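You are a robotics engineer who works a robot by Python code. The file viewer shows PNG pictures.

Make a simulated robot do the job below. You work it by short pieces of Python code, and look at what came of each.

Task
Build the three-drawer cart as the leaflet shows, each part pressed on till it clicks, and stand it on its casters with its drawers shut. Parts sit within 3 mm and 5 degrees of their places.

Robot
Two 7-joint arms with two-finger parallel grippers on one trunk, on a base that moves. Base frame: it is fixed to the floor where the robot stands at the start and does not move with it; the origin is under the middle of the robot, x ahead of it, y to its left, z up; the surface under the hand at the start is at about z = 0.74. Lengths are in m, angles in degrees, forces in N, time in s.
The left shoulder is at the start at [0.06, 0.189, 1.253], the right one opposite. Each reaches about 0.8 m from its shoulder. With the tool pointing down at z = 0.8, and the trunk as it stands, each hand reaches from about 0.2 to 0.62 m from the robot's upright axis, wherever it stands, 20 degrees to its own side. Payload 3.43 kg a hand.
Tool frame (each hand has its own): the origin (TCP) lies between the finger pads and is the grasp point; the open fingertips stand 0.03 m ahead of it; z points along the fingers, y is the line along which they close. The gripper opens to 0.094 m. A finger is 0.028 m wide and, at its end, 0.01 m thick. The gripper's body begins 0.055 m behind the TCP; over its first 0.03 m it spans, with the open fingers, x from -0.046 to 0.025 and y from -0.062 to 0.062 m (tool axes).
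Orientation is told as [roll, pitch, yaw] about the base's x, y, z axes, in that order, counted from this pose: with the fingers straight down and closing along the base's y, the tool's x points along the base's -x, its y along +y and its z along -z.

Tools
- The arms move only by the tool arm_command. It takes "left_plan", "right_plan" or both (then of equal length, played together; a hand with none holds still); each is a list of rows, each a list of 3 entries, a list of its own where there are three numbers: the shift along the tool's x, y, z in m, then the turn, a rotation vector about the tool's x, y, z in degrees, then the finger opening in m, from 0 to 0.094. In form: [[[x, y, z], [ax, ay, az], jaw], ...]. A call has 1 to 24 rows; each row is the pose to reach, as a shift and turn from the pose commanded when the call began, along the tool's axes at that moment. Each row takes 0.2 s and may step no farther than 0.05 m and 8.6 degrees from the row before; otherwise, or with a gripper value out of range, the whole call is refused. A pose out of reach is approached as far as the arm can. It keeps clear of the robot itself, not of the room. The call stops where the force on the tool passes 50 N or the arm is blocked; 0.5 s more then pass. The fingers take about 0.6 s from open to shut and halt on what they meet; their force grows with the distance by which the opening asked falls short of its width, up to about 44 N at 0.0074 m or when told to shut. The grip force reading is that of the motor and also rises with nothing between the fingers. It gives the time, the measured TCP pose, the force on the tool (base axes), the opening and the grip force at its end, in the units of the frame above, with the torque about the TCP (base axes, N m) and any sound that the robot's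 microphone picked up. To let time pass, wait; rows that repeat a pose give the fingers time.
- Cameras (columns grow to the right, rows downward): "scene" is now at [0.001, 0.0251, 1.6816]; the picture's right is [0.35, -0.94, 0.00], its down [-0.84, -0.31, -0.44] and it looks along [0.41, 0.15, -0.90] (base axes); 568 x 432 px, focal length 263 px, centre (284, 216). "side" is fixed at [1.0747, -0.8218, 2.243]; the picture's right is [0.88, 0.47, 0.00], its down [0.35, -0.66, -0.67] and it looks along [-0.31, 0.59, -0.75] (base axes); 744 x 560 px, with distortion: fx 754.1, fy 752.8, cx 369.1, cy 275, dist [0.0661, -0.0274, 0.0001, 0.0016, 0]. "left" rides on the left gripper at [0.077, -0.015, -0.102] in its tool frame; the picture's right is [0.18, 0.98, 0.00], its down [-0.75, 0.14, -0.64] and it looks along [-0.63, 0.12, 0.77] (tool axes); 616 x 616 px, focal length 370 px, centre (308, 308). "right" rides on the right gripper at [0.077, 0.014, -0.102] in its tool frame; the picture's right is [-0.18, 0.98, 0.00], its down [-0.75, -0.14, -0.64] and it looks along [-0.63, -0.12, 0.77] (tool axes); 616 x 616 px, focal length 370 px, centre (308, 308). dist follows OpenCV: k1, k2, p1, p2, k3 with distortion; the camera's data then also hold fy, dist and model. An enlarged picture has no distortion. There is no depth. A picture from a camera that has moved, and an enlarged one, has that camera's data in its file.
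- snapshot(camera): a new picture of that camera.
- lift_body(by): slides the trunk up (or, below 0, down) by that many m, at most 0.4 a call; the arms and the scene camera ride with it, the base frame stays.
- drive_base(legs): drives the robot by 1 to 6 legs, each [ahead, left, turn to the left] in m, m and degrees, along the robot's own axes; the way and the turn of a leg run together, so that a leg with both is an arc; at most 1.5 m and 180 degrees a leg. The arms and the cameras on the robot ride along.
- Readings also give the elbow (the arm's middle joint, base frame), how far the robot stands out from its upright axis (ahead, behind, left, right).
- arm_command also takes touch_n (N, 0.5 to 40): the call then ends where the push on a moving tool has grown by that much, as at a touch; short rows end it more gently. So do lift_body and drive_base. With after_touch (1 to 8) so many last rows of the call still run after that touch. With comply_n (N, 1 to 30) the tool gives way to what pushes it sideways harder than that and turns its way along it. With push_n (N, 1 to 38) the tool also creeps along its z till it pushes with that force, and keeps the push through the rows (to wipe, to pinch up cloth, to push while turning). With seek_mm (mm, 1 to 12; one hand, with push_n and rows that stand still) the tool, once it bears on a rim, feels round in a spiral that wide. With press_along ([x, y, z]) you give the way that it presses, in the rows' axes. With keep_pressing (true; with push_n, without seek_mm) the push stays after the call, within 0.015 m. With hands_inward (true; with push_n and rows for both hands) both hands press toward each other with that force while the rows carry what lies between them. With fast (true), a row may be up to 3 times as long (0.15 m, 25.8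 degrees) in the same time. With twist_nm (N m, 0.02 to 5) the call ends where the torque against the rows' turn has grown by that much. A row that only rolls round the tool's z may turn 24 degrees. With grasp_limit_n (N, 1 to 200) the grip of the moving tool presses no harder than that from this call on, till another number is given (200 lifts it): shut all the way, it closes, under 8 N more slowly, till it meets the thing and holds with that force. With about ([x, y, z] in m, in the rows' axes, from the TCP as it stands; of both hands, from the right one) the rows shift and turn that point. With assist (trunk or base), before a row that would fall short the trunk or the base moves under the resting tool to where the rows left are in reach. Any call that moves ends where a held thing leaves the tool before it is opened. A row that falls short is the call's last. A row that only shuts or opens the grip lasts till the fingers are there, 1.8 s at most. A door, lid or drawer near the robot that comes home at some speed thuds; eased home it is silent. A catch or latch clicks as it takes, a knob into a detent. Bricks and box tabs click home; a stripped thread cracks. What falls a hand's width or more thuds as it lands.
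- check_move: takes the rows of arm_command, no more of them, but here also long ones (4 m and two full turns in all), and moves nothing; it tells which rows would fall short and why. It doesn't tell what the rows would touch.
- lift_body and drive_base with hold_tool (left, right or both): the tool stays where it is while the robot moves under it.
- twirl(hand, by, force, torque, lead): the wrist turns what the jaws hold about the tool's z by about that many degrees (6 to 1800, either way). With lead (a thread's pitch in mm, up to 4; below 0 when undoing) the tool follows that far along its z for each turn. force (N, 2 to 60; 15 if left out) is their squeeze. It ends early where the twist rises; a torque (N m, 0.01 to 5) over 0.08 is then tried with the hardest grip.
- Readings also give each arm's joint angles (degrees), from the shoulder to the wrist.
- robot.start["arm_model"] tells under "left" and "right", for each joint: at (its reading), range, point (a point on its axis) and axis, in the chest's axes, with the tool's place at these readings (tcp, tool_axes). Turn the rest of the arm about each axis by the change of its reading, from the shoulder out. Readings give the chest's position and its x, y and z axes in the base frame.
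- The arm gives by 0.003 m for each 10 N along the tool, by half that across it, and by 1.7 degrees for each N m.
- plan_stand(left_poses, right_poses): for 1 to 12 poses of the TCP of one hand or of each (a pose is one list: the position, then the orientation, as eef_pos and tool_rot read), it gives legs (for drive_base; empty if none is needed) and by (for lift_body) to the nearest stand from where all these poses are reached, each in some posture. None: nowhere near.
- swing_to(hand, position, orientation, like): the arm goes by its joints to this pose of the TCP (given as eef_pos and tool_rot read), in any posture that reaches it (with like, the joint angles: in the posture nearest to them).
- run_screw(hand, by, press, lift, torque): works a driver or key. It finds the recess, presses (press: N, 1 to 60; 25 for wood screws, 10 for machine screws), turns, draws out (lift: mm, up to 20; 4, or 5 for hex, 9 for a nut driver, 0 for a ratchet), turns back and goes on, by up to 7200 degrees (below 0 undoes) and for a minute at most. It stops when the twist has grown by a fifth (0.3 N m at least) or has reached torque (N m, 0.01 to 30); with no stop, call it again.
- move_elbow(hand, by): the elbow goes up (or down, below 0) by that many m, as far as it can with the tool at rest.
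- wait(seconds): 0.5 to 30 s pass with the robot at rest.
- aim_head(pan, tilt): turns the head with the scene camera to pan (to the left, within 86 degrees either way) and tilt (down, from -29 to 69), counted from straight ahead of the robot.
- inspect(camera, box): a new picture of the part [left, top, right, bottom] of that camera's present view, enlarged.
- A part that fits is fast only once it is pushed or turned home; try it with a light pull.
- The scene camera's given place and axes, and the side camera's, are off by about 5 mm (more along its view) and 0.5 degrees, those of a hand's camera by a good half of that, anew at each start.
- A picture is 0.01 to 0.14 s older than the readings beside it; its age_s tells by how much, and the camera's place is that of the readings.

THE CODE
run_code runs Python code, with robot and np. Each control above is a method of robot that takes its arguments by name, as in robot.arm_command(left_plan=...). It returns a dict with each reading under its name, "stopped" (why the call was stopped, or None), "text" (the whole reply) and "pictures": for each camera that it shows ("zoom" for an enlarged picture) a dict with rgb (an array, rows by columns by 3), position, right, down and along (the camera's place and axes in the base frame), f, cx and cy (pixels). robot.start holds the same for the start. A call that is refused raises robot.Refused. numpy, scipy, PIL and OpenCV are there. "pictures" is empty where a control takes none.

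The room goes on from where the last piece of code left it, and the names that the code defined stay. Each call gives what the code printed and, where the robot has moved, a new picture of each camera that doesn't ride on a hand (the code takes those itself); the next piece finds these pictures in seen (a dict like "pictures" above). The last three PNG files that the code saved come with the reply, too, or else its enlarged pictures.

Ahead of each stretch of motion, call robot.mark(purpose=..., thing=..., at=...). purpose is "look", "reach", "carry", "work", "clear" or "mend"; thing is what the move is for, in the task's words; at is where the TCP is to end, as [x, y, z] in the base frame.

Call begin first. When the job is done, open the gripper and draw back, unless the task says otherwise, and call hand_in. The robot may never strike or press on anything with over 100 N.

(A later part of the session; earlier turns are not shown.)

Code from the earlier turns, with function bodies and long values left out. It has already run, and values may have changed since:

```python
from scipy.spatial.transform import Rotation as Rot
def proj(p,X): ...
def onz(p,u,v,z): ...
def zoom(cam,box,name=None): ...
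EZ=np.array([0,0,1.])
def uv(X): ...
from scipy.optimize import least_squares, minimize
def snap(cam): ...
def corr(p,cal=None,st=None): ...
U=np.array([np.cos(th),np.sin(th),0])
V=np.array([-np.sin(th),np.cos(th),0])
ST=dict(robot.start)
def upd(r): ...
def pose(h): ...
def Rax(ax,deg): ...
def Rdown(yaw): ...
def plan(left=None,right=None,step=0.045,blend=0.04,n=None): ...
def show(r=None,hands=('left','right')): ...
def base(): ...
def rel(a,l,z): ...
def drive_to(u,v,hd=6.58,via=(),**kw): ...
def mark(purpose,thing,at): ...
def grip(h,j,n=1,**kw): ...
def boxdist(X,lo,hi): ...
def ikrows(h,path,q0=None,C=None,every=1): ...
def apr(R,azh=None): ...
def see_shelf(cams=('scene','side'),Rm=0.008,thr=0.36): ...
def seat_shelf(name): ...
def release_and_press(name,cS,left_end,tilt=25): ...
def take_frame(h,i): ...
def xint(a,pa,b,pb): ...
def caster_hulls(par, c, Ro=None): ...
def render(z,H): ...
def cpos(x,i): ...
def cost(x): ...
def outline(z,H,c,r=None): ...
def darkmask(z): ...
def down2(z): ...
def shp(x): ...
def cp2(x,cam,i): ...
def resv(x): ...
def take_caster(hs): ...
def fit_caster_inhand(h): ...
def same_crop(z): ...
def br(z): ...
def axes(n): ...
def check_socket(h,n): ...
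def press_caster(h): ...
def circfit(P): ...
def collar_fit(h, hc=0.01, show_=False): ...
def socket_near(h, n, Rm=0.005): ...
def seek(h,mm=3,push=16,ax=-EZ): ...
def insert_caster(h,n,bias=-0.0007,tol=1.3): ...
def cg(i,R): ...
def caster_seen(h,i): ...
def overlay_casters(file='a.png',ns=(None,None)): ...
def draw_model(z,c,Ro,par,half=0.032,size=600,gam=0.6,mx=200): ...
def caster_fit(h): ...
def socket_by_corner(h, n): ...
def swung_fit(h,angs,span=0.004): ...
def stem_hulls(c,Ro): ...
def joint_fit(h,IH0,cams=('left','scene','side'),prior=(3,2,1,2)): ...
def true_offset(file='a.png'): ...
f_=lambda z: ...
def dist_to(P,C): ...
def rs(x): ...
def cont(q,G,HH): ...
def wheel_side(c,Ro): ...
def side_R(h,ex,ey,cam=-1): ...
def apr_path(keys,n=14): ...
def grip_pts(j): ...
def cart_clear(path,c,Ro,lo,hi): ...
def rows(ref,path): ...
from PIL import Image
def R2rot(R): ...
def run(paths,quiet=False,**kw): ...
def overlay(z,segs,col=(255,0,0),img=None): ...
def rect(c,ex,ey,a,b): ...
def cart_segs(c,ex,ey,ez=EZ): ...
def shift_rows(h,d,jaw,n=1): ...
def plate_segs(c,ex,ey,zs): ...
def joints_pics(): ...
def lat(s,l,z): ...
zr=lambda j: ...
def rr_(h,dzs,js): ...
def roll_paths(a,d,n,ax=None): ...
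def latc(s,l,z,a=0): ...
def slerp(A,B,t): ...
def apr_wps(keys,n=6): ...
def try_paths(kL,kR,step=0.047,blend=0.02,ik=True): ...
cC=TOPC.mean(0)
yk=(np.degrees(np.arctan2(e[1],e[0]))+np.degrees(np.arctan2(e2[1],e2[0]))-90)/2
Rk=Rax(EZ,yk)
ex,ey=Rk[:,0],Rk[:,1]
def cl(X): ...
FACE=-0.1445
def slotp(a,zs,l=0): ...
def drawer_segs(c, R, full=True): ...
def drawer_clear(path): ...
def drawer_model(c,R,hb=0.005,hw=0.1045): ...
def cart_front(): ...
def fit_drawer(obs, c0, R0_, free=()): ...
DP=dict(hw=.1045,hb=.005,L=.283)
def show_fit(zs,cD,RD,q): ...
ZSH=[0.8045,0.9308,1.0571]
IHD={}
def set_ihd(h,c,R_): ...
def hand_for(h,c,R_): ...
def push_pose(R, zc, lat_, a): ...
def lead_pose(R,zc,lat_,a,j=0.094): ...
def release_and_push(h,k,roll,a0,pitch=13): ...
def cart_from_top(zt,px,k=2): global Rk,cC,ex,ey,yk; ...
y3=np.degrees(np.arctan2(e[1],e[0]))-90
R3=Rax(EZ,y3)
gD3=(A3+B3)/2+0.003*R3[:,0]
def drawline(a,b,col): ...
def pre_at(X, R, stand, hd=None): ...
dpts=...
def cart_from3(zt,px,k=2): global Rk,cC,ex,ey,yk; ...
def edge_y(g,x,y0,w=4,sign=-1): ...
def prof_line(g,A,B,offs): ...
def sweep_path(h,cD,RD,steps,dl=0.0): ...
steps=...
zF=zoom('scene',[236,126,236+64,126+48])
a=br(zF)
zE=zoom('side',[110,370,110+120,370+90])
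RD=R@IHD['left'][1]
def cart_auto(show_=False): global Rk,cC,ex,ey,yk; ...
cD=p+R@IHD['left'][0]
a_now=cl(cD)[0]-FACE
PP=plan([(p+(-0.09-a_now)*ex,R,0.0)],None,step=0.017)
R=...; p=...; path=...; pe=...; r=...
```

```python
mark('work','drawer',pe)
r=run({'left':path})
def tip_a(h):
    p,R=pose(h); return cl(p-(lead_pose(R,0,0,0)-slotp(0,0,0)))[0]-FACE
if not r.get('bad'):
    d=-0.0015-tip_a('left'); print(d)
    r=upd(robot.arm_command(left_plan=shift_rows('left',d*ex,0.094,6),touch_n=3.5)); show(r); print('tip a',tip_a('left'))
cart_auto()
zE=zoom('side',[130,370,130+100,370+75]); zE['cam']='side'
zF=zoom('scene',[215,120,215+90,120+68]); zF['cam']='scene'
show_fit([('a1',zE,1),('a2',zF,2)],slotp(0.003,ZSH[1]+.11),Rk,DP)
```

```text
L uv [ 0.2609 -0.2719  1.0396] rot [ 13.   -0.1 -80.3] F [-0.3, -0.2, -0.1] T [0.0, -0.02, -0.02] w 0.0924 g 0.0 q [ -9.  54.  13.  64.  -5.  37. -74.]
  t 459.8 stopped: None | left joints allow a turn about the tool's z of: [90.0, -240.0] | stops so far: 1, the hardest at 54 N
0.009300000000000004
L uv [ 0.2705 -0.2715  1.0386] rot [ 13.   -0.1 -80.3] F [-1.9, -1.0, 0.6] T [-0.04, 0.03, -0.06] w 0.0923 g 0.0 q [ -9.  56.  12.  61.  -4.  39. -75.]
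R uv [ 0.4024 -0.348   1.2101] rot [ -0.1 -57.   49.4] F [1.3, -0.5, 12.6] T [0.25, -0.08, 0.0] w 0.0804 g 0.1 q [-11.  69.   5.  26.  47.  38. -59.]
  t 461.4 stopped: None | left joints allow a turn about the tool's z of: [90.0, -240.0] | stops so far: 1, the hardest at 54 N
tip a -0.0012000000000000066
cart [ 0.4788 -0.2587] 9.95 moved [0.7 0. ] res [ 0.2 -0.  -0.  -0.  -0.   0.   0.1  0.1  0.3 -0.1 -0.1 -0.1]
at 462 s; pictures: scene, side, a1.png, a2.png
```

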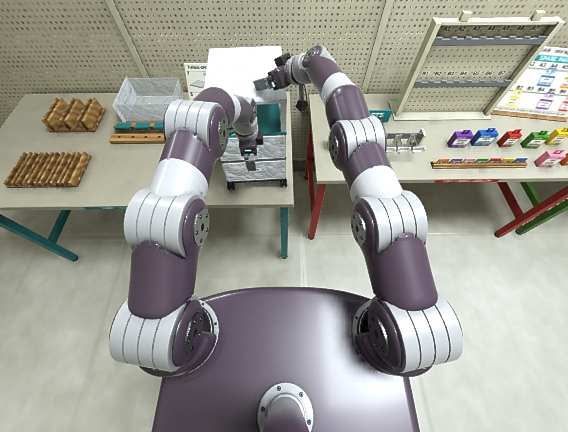

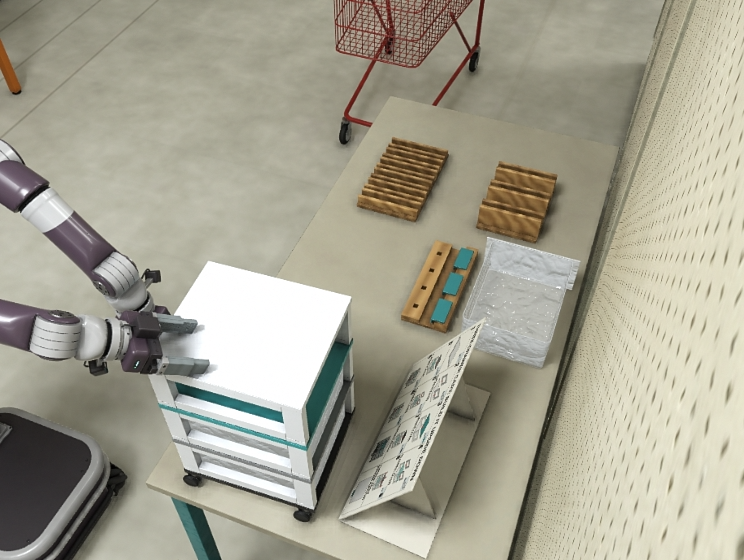

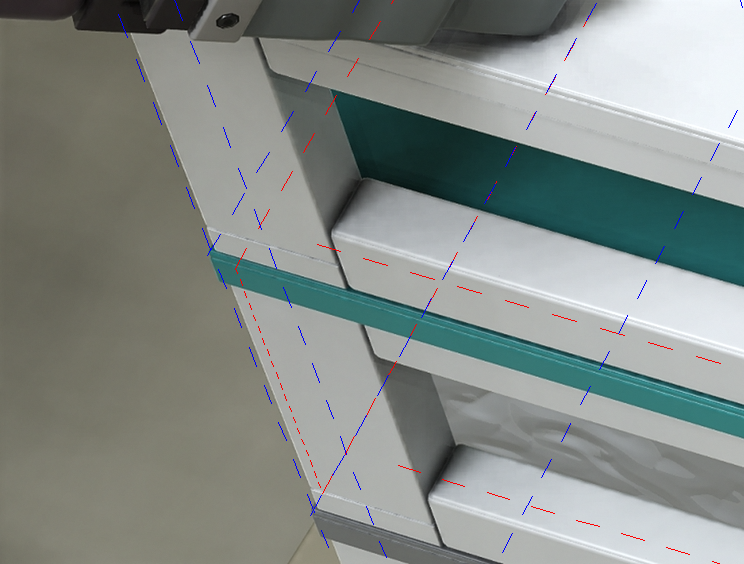

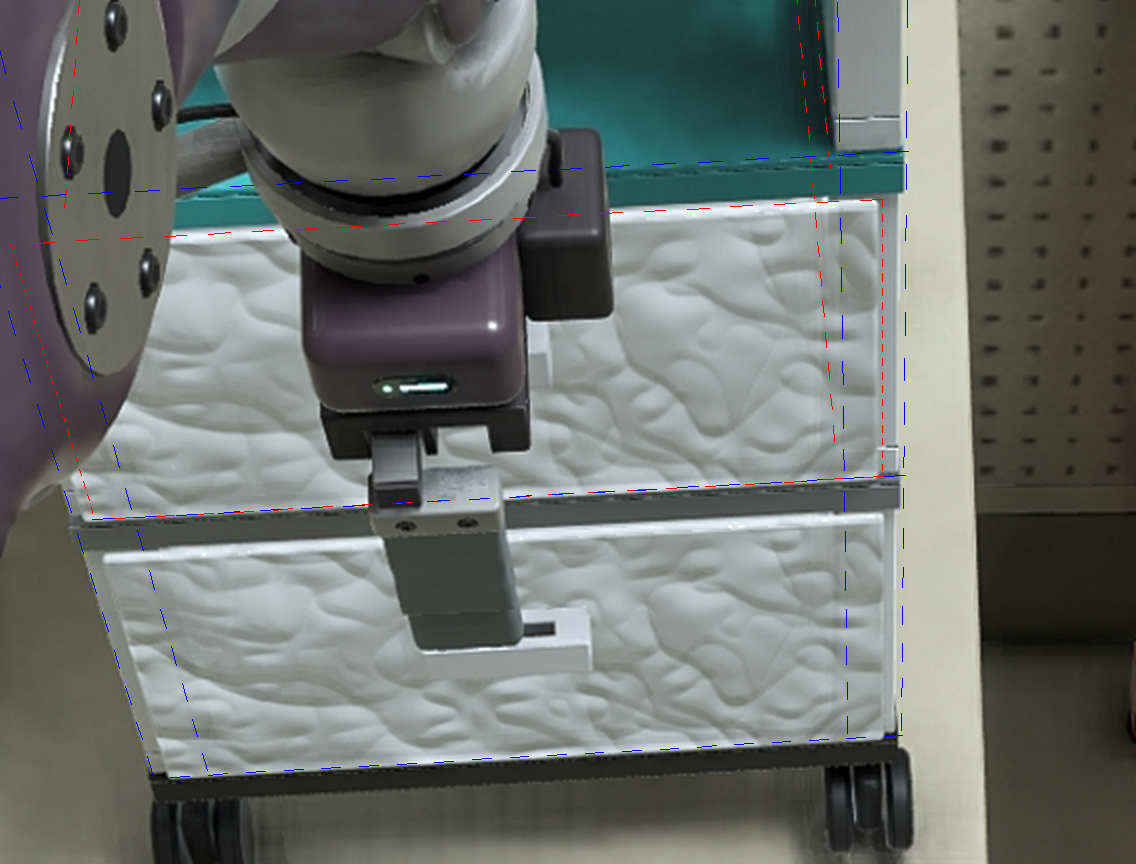

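```python
SB=(0.295,0.25); h0=6.58
pg,Rg=pre_at(gD3+0.088*EZ,Rdown(y3+90),SB,h0)
p,R=pose('left'); pR,RR=pose('right')
wl=[(p-0.06*ex,R,0.08),(pg,Rg,0.04)]
pRk=rel(0.47,-0.13,1.31)
wr=[(pR+0.05*EZ-0.01*ex,RR,0.08),(pRk,Rax(EZ,-12)@RR,0.08)]
PP=plan(wl,wr,step=0.045,blend=0.035)
for h in PP: print(np.array(cart_clear(PP[h],cC,Rk,[-.161,-.125,.74],[.145,.125,1.184]))); ikrows(h,PP[h],every=3)
r=robot.check_move(**{h+'_plan':rows(pose(h),PP[h]) for h in PP}); print(len(PP['left']),r['text'])
```

```text
[0.    0.038 0.051 0.046 0.041 0.036 0.033 0.03  0.029 0.03  0.031 0.034 0.038 0.043 0.045]
0 [ -9.  53.  13.  65.  -4.  36. -74.] 0.0
3 [ -9.  46.  19.  74.  -7.  30. -58.] 0.0
6 [ -6.  52.  18.  70.  -7.  33. -39.] 0.0
9 [ -4.  58.  17.  65.  -4.  37. -21.] 0.0
12 [-1. 65. 15. 59. -1. 41. -5.] 0.0
14 [ 0. 67. 14. 57.  0. 43. -0.] 0.0
[0.007 0.031 0.048 0.055 0.059 0.069 0.08  0.097 0.119 0.144 0.171 0.197 0.224 0.243 0.249]
0 [-11.  70.   3.  25.  45.  39. -57.] 0.0
3 [-10.  42.  20.  45.  54.  33. -68.] 0.0
6 [ -7.  15.  40.  62.  69.  28. -85.] 0.0
9 [ -3.  -7.  51.  77.  76.  28. -94.] 0.0
12 [   4.  -18.   42.  102.   84.   30. -105.] 0.0
14 [   7.  -18.   34.  111.   86.   31. -109.] 0.0
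15 every row is in reach
at 462 s; pictures: scene, side
```

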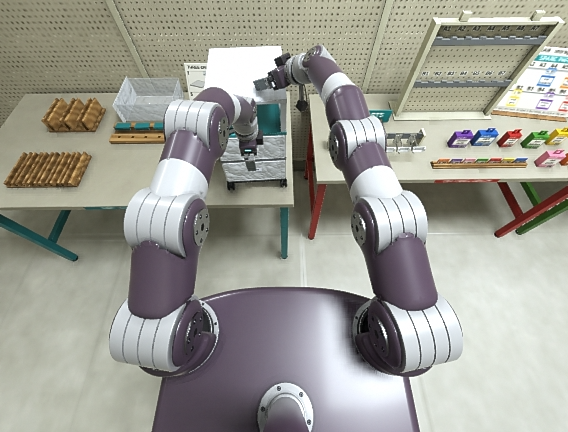

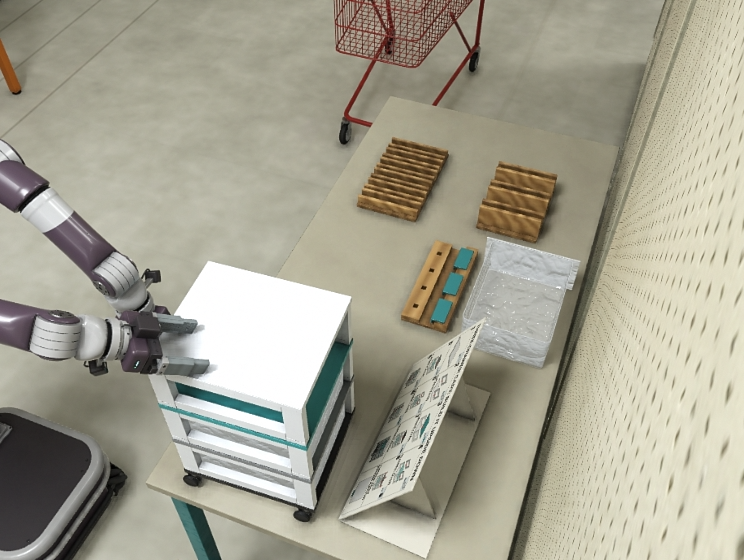

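```python
pRk=rel(0.59,-0.13,1.315)
wr=[(pR+0.05*EZ-0.01*ex,RR,0.08),(pRk,Rax(EZ,-12)@RR,0.08)]
PP=plan(wl,wr,step=0.045,blend=0.035)
r=robot.check_move(**{h+'_plan':rows(pose(h),PP[h]) for h in PP}); print(len(PP['left']),r['text'])
if r['text'].startswith('every row'):
    mark('reach','drawer',gD3); r=run(PP)
    if not r.get('bad'):
        r=drive_to(SB[0]-0.005,SB[1],h0,via=[(-0.23,0.12,h0)])
        Pl=snap('left'); im=overlay(Pl,drawer_segs(gD3,R3),img=Image.fromarray(Pl['rgb'])); im.resize((1232,1232),Image.LANCZOS).save('a_l.png')
```

```text
15 every row is in reach
L uv [ 0.2202 -0.1944  0.9389] rot [ 0.1 -0.1  6. ] F [0.7, 0.7, -0.2] T [0.0, -0.01, 0.02] w 0.0401 g 0.2 q [-0. 65. 15. 58. -0. 42.  0.]
R uv [ 0.2342 -0.5137  1.311 ] rot [  0.  -56.   37.5] F [-0.8, -0.3, 0.5] T [0.01, 0.0, 0.0] w 0.0804 g 0.0 q [  5.  -2.  44.  74.  67.  32. -86.]
  t 465.6 stopped: None | left joints allow a turn about the tool's z of: [170.0, -170.0] | right joints allow a turn about the tool's z of: [270.0, -110.0] | stops so far: 1, the hardest at 54 N
legs [[0.125 0.5   0.68 ]
 [0.52  0.13  0.   ]] -> base uv [0.2947 0.2517 0.    ] 5.9
L uv [0.8679 0.4373 0.9392] rot [0.1 0.  6.1] F [0.0, -1.1, 1.7] T [-0.03, 0.05, 0.04] w 0.0401 g 0.1 q [-0. 65. 15. 58. -0. 42.  0.]
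R uv [0.8817 0.1173 1.3098] rot [  0.  -55.8  37.6] F [-0.3, 0.0, -0.5] T [-0.01, -0.05, 0.0] w 0.0804 g 0.0 q [  5.  -2.  44.  74.  68.  32. -86.]
  t 472.0 stopped: None | stops so far: 1, the hardest at 54 N
at 472 s; pictures: scene, side, a_l.png
```

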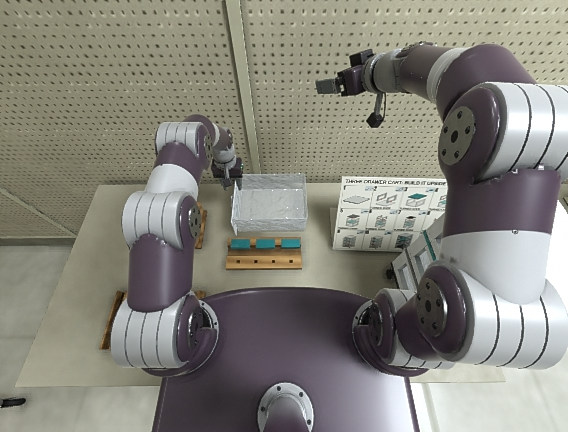

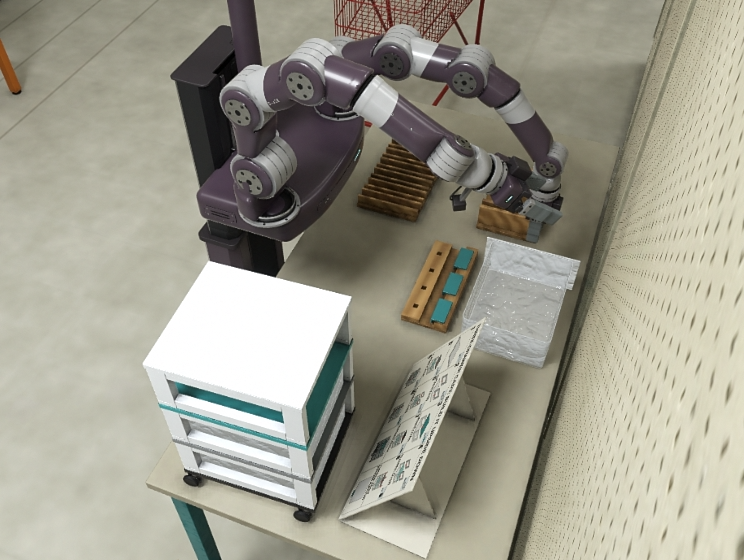

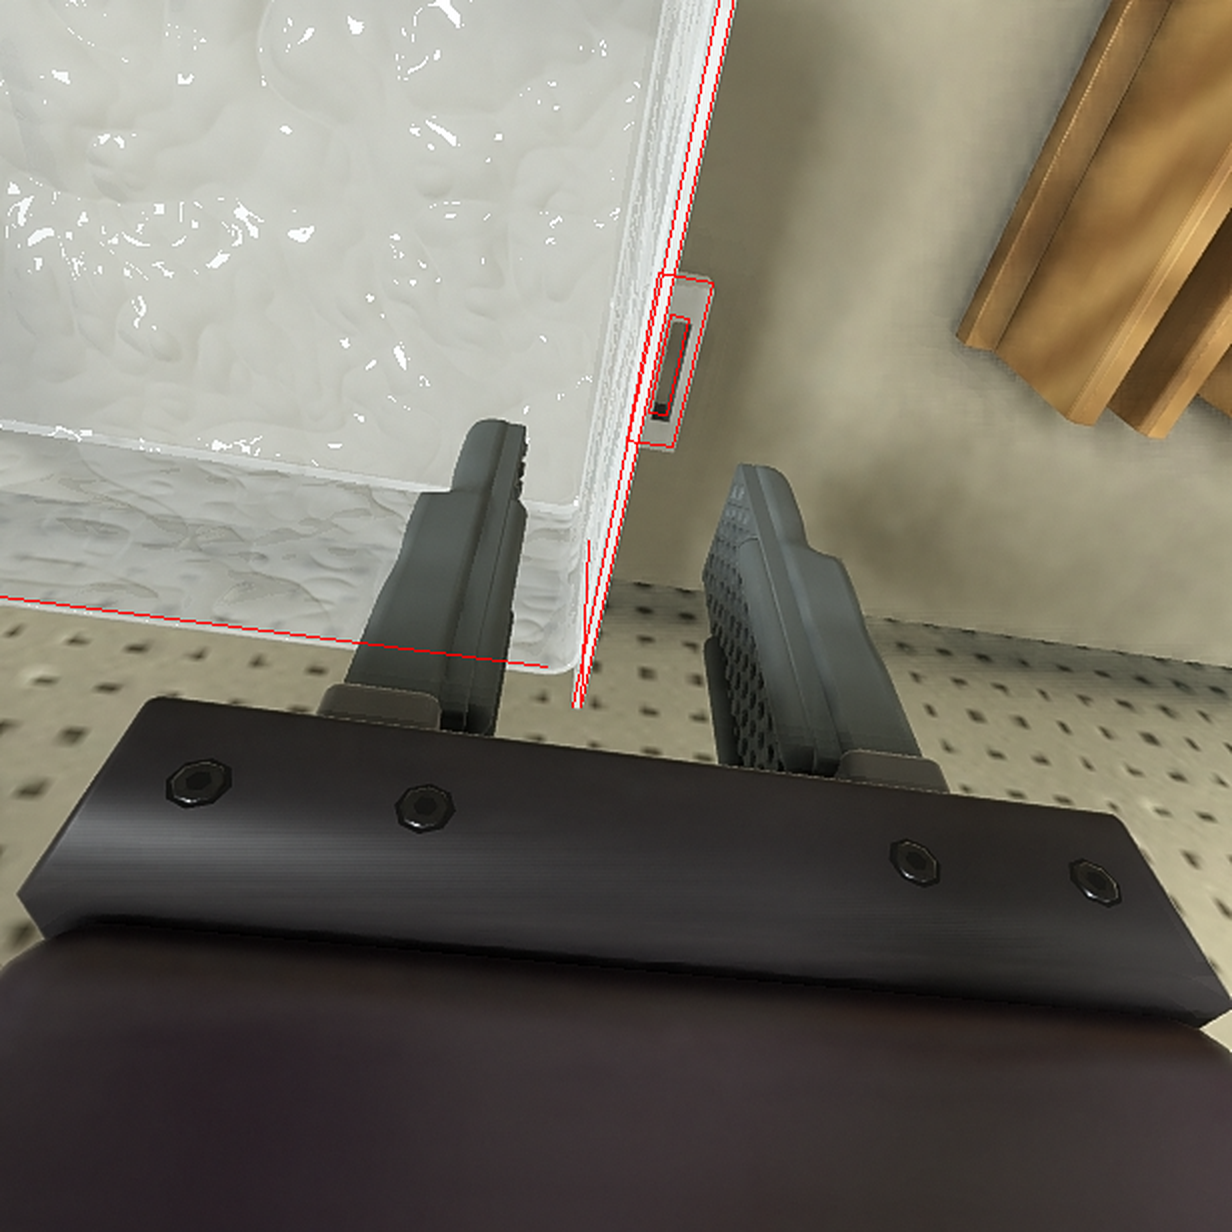

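```python
zH=zoom('scene',[220,222,220+90,222+60]); zH['cam']='scene'
a=Image.fromarray(zH['rgb']); a.resize((a.width*3,a.height*3),Image.LANCZOS).save('a1.png')
zHs=zoom('side',[410,235,410+90,235+100]); zHs['cam']='side'
a=Image.fromarray(zHs['rgb']); a.resize((a.width*2,a.height*2),Image.LANCZOS).save('a2.png')
gD3=gD3+0.001*U+0.0005*V
PP=plan([(gD3+0.04*EZ,Rdown(y3+90),0.034),(gD3+0.001*EZ,Rdown(y3+90),0.03)],None,step=0.025,blend=0.01)
r=robot.check_move(left_plan=rows(pose('left'),PP['left'])); print(len(PP['left']),r['text'])
if r['text'].startswith('every row'):
    r=run(PP); r=grip('left',0.0)
    if 0.003<ST['left_width']<0.013:
        mark('carry','drawer',slotp(-0.30,ZSH[2]+0.114))
        r=upd(robot.lift_body(by=0.12)); show(r,['left']); print(ST['chest position'],ST['trunk travel left (down, up)'])
        p,R=pose('left')
        pc_=rel(0.305,0.10,1.185); RI=Rdown(yk+90)
        wl=[(p+0.05*EZ-0.02*U,R,0.0),(rel(0.38,0.15,1.12),slerp(R,RI,0.25),0.0),(pc_,RI,0.0)]
        PP=plan(wl,None,step=0.042,blend=0.04)
        for w in PP['left'][::2]:
            X=dpts(w[0],w[1],-1); Y=np.array([uv(x) for x in X]); print(np.round(Y.min(0),2),np.round(Y.max(0),2),round(boxdist((X-cC)@Rk,[-.1445,-.125,.74],[.1445,.125,1.184]),3))
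        ikrows('left',PP['left'],every=3)
        r=robot.check_move(left_plan=rows(pose('left'),PP['left'])); print(len(PP['left']),r['text'])
```

```text
6 every row is in reach
L uv [0.8705 0.4396 0.8517] rot [0.1 0.  6.7] F [-0.3, 0.4, -0.5] T [0.02, 0.01, 0.0] w 0.0303 g 0.1 q [ 0. 82. 12. 45. -0. 41.  0.]
  t 473.6 stopped: None | left joints allow a turn about the tool's z of: [170.0, -170.0] | stops so far: 1, the hardest at 54 N
L uv [0.8708 0.4396 0.8518] rot [-0.3  0.   6.6] F [0.5, -0.1, 1.1] T [-0.25, 0.01, 0.0] w 0.0104 g 43.7 q [ 0. 82. 12. 45.  0. 41. -0.]
  t 474.2 stopped: None | left joints allow a turn about the tool's z of: [170.0, -170.0] | stops so far: 1, the hardest at 54 N
L uv [0.8721 0.4416 0.97  ] rot [0.  0.1 6.7] F [0.3, 0.2, -3.2] T [0.26, 0.05, -0.02] w 0.0101 g 43.9 q [ 0. 82. 11. 46.  0. 41.  0.]
  t 476.2 stopped: None | stops so far: 1, the hardest at 54 N
[0.2619, 0.286, 1.3809] [-0.955, 0.035]
[0.75 0.16 0.87] [0.99 0.44 0.98] 0.316
[0.7  0.14 0.93] [0.96 0.44 1.04] 0.291
[0.63 0.12 0.97] [0.93 0.44 1.08] 0.255
[0.58 0.09 1.01] [0.91 0.45 1.12] 0.232
[0.57 0.09 1.02] [0.92 0.46 1.13] 0.25
[0.57 0.11 1.04] [0.94 0.47 1.15] 0.294
[0.58 0.14 1.05] [0.93 0.48 1.16] 0.337
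[0.59 0.19 1.06] [0.91 0.47 1.17] 0.357
[0.6  0.23 1.07] [0.89 0.48 1.18] 0.357
0 [ 1. 79. 13. 48.  0. 40. -0.] 0.0
3 [-2. 49. 26. 79.  0. 26. 11.] 0.0
6 [ -7.  27.  33. 104.   0.  16.  30.] 0.0
9 [-10.  20.  33. 112.   0.  15.  55.] 0.0
12 [-14.  15.  33. 117.   0.  15.  80.] 0.0
15 [-19.   9.  32. 121.   0.  17. 106.] 0.0
17 [-20.   8.  32. 123.   0.  17. 114.] 0.0
18 every row is in reach
at 476 s; pictures: scene, side, a1.png, a2.png
```

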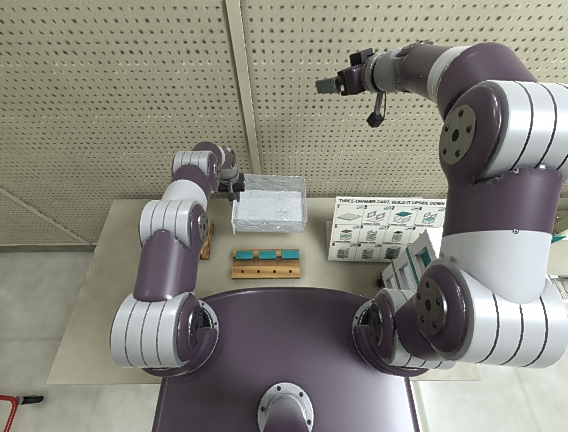

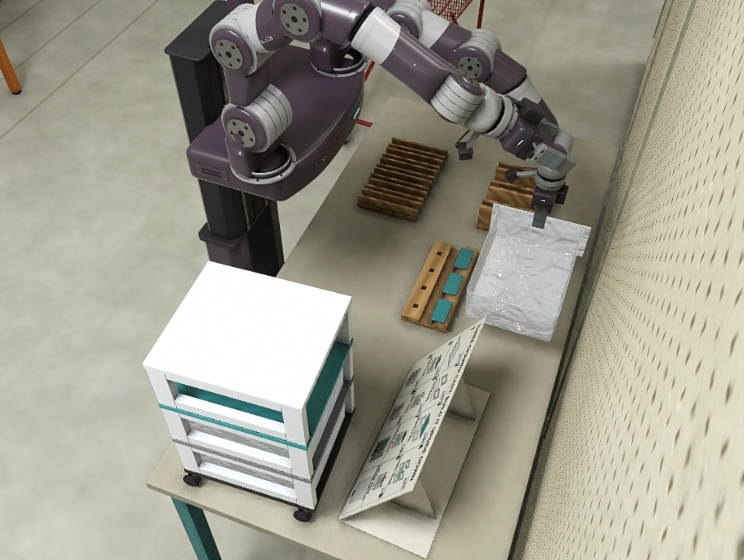

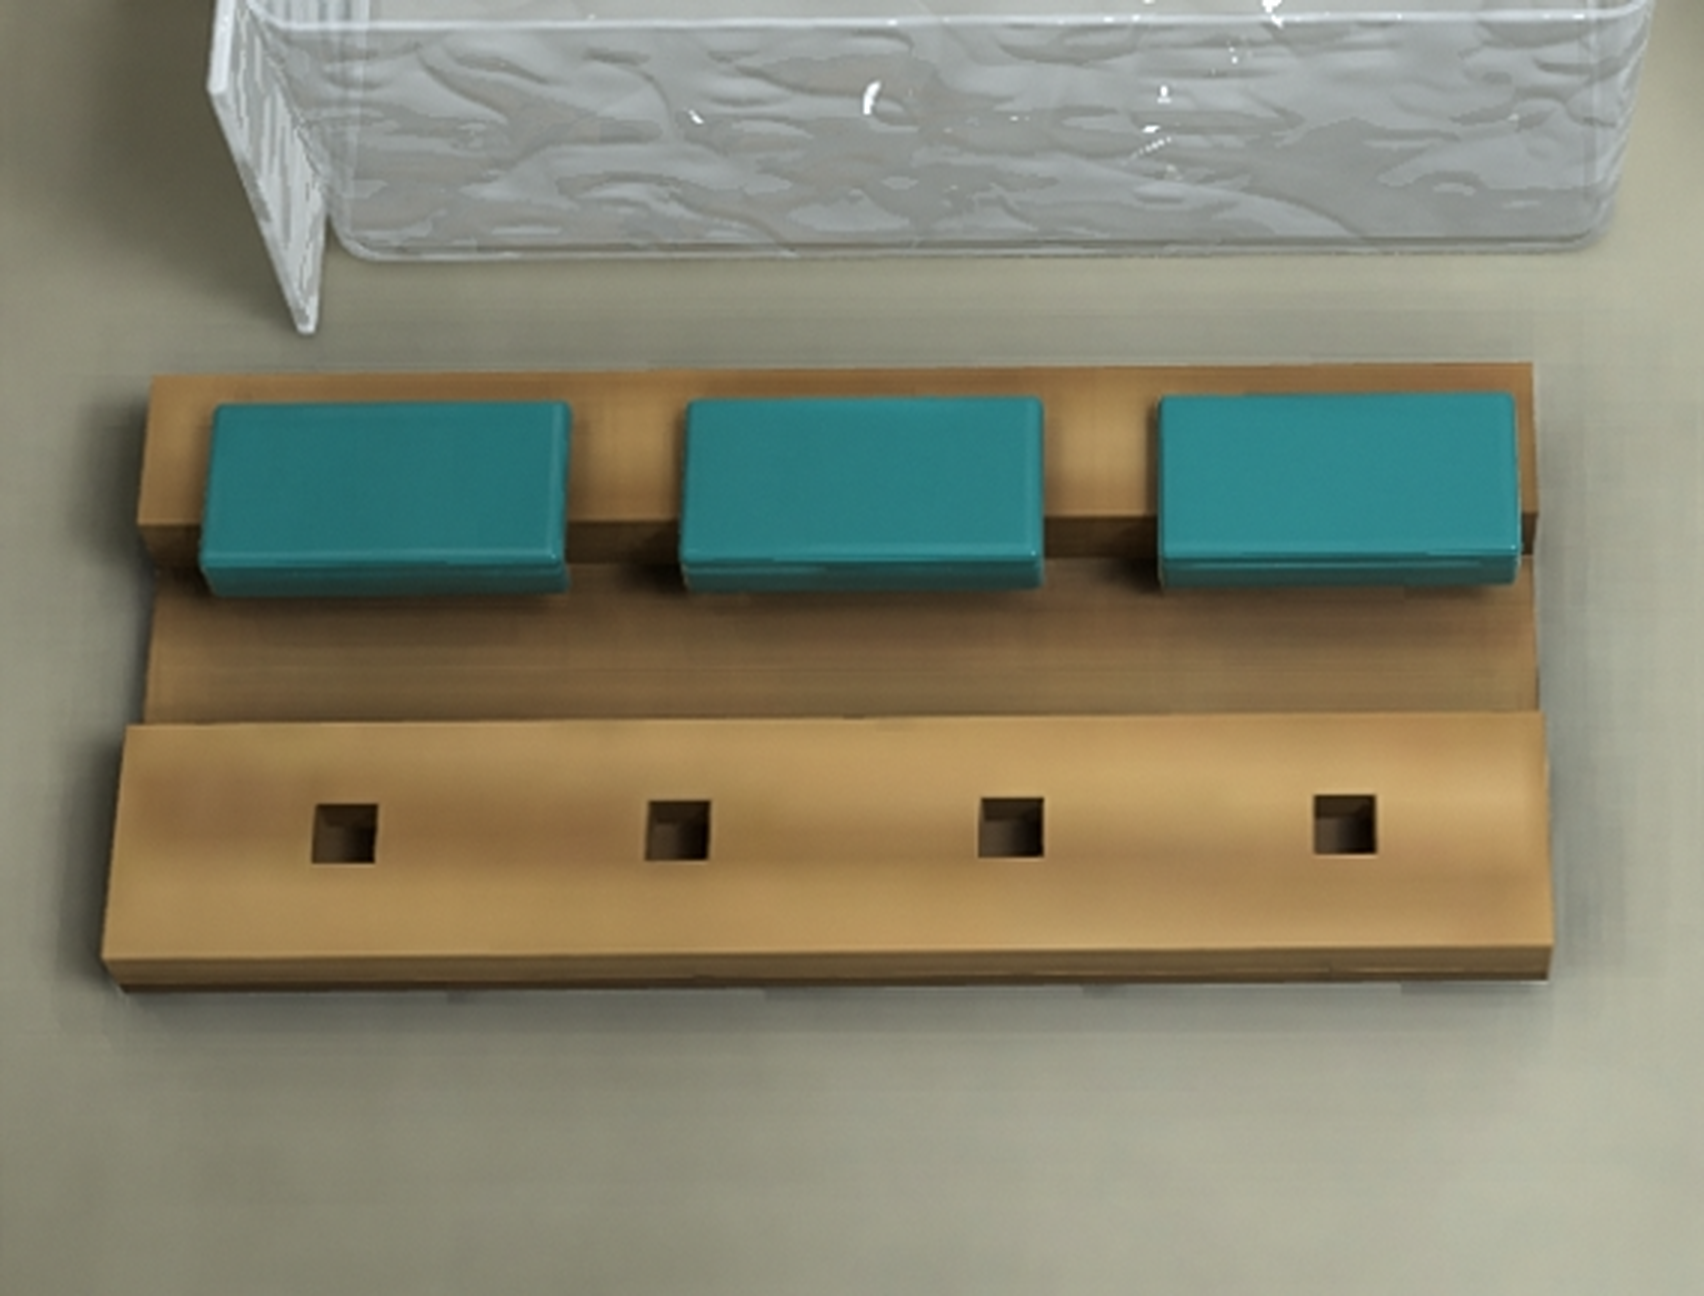

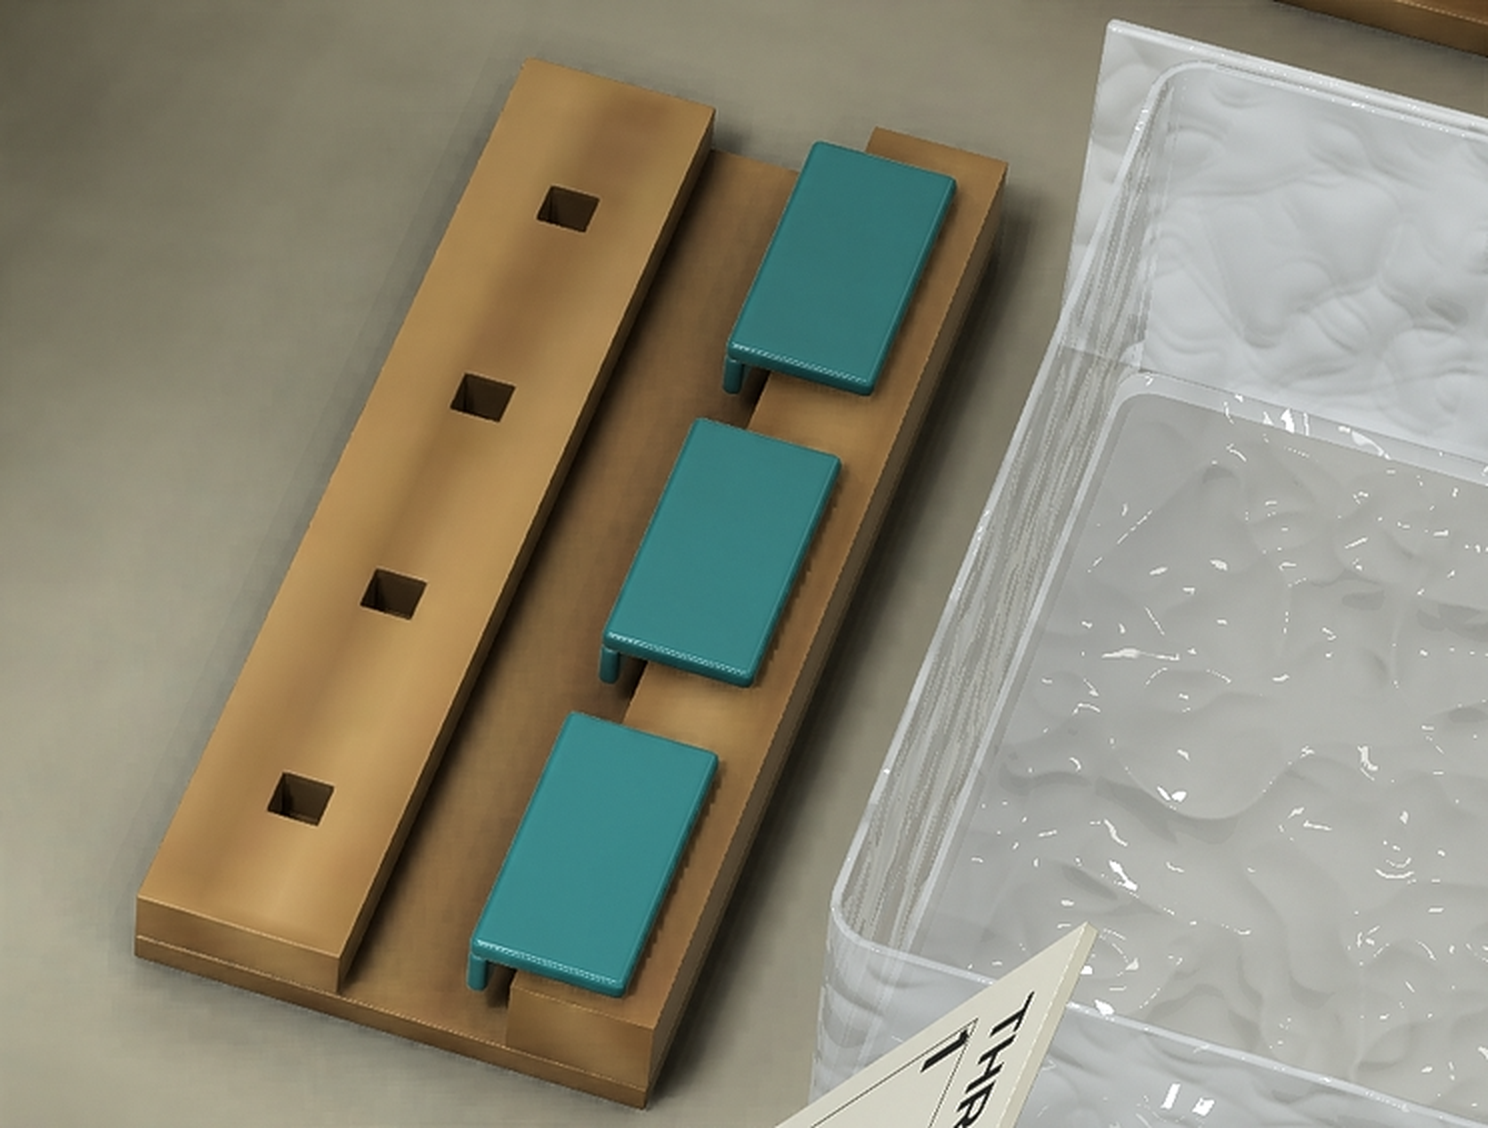

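```python
z=zoom('scene',[322,236,322+62,236+30]); a=Image.fromarray(z['rgb']); a.resize((a.width*3,a.height*3),Image.LANCZOS).save('a1.png')
z=zoom('scene',[355,240,355+24,240+22]); a=Image.fromarray(z['rgb']); a.resize((a.width*2,a.height*2),Image.LANCZOS).save('a2.png')
z=zoom('side',[425,300,425+35,300+35]); a=br(z); a.resize((a.width*2,a.height*2),Image.LANCZOS).save('a3.png')
```

```text
at 476 s; pictures: a1.png, a2.png, a3.png
```

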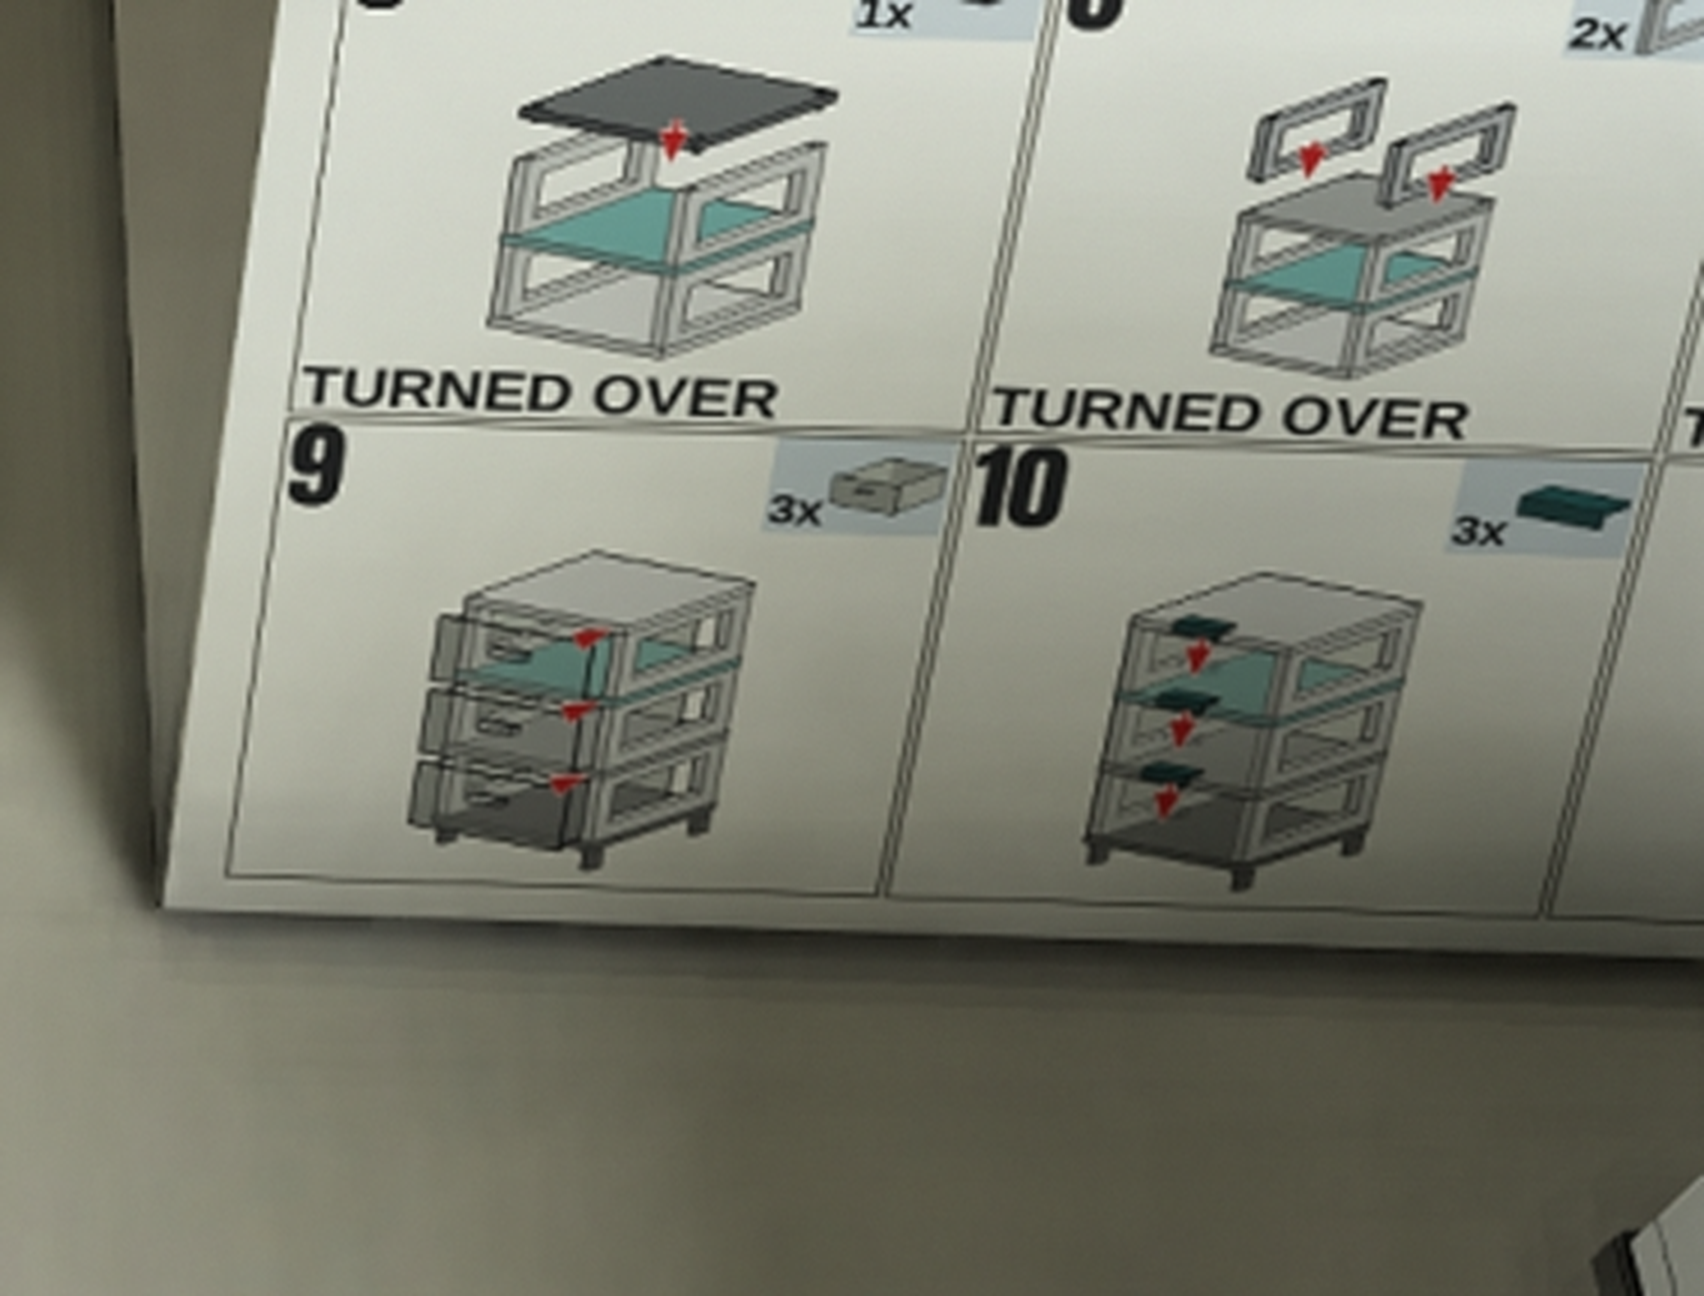

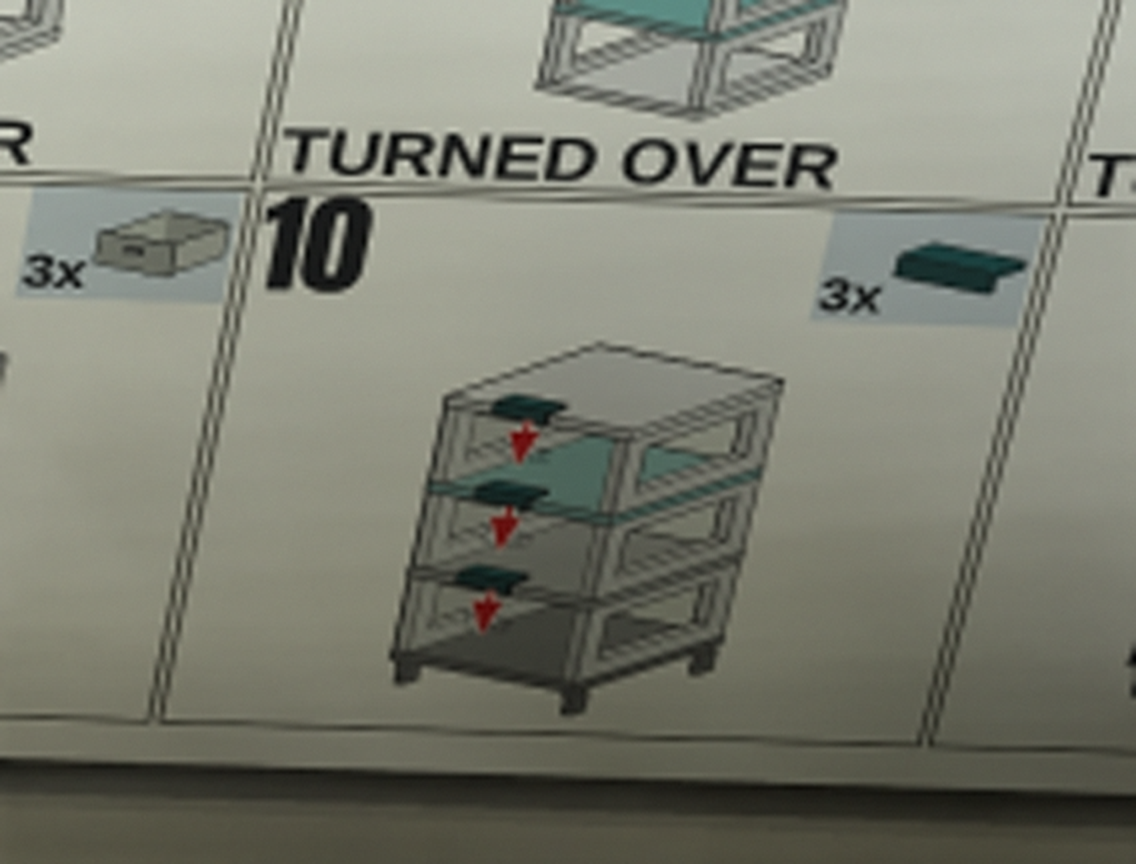

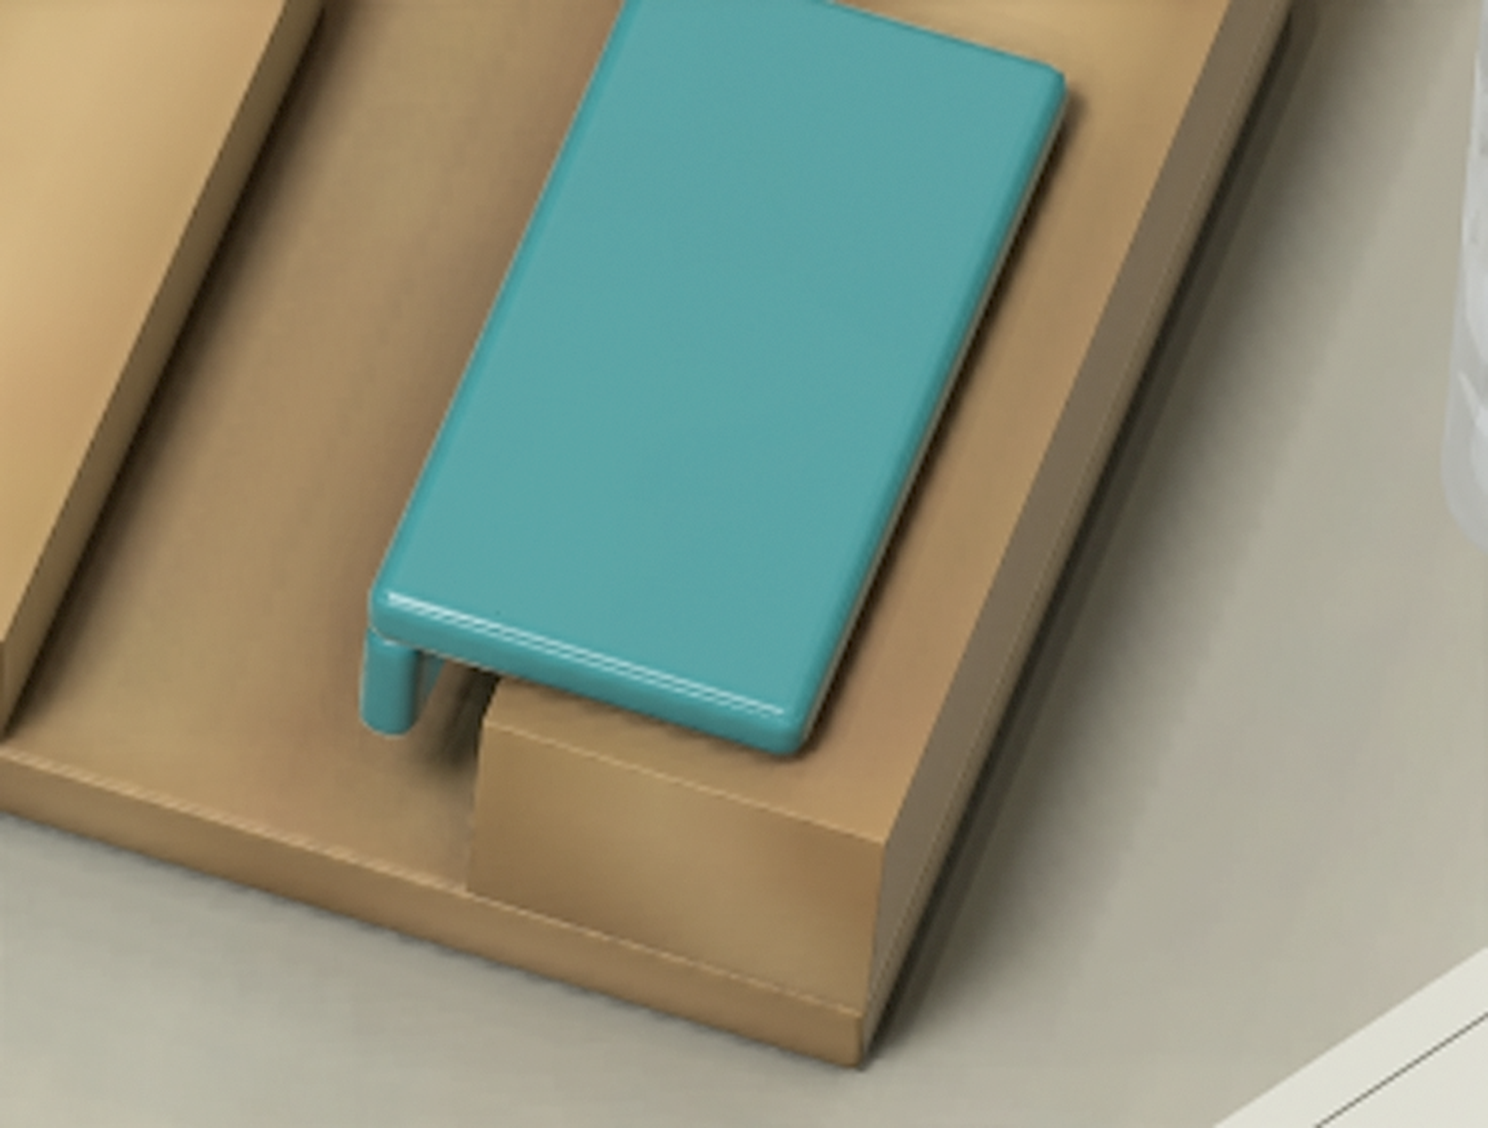

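```python
import inspect as _i
h0=base()[1]
robot.mark(purpose='carry',thing='drawer',at=[float(x) for x in slotp(-0.003,ZSH[2]+0.11)])
r=run(PP)
if not r.get('bad'):
    r=drive_to(-0.305,-0.375,h0,via=[(-0.30,-0.05,h0)])
print(cl(pose('left')[0]),cl(pose('right')[0]))
```

```text
L uv [0.5976 0.3473 1.1833] rot [ 0.2 -0.1 99.7] F [0.0, 0.1, -2.7] T [-0.04, 0.23, -0.02] w 0.0083 g 43.8 q [-20.   7.  34. 122.   0.  18. 114.]
  t 480.9 stopped: None | left joints allow a turn about the tool's z of: [280.0, -50.0] | stops so far: 1, the hardest at 54 N
legs [[-0.591 -0.309  0.   ]
 [-0.001 -0.325  0.   ]] -> base uv [-0.3191 -0.3676  0.    ] 6.1
L uv [-0.012  -0.2712  1.1834] rot [-0.1  0.3 99.9] F [-0.4, -0.3, -2.8] T [-0.05, 0.25, -0.02] w 0.0083 g 44.0 q [-20.   6.  34. 122.   0.  17. 114.]
R uv [ 0.2704 -0.5008  1.4317] rot [ -0.1 -55.8  37.9] F [0.7, 0.0, -0.5] T [0.01, 0.02, -0.05] w 0.0804 g 0.0 q [  4.  -1.  43.  74.  67.  32. -86.]
  t 486.6 stopped: None | stops so far: 1, the hardest at 54 N
[-0.4906  0.0163  1.1834] [-0.2223 -0.2294  1.4317]
at 487 s; pictures: scene, side
```

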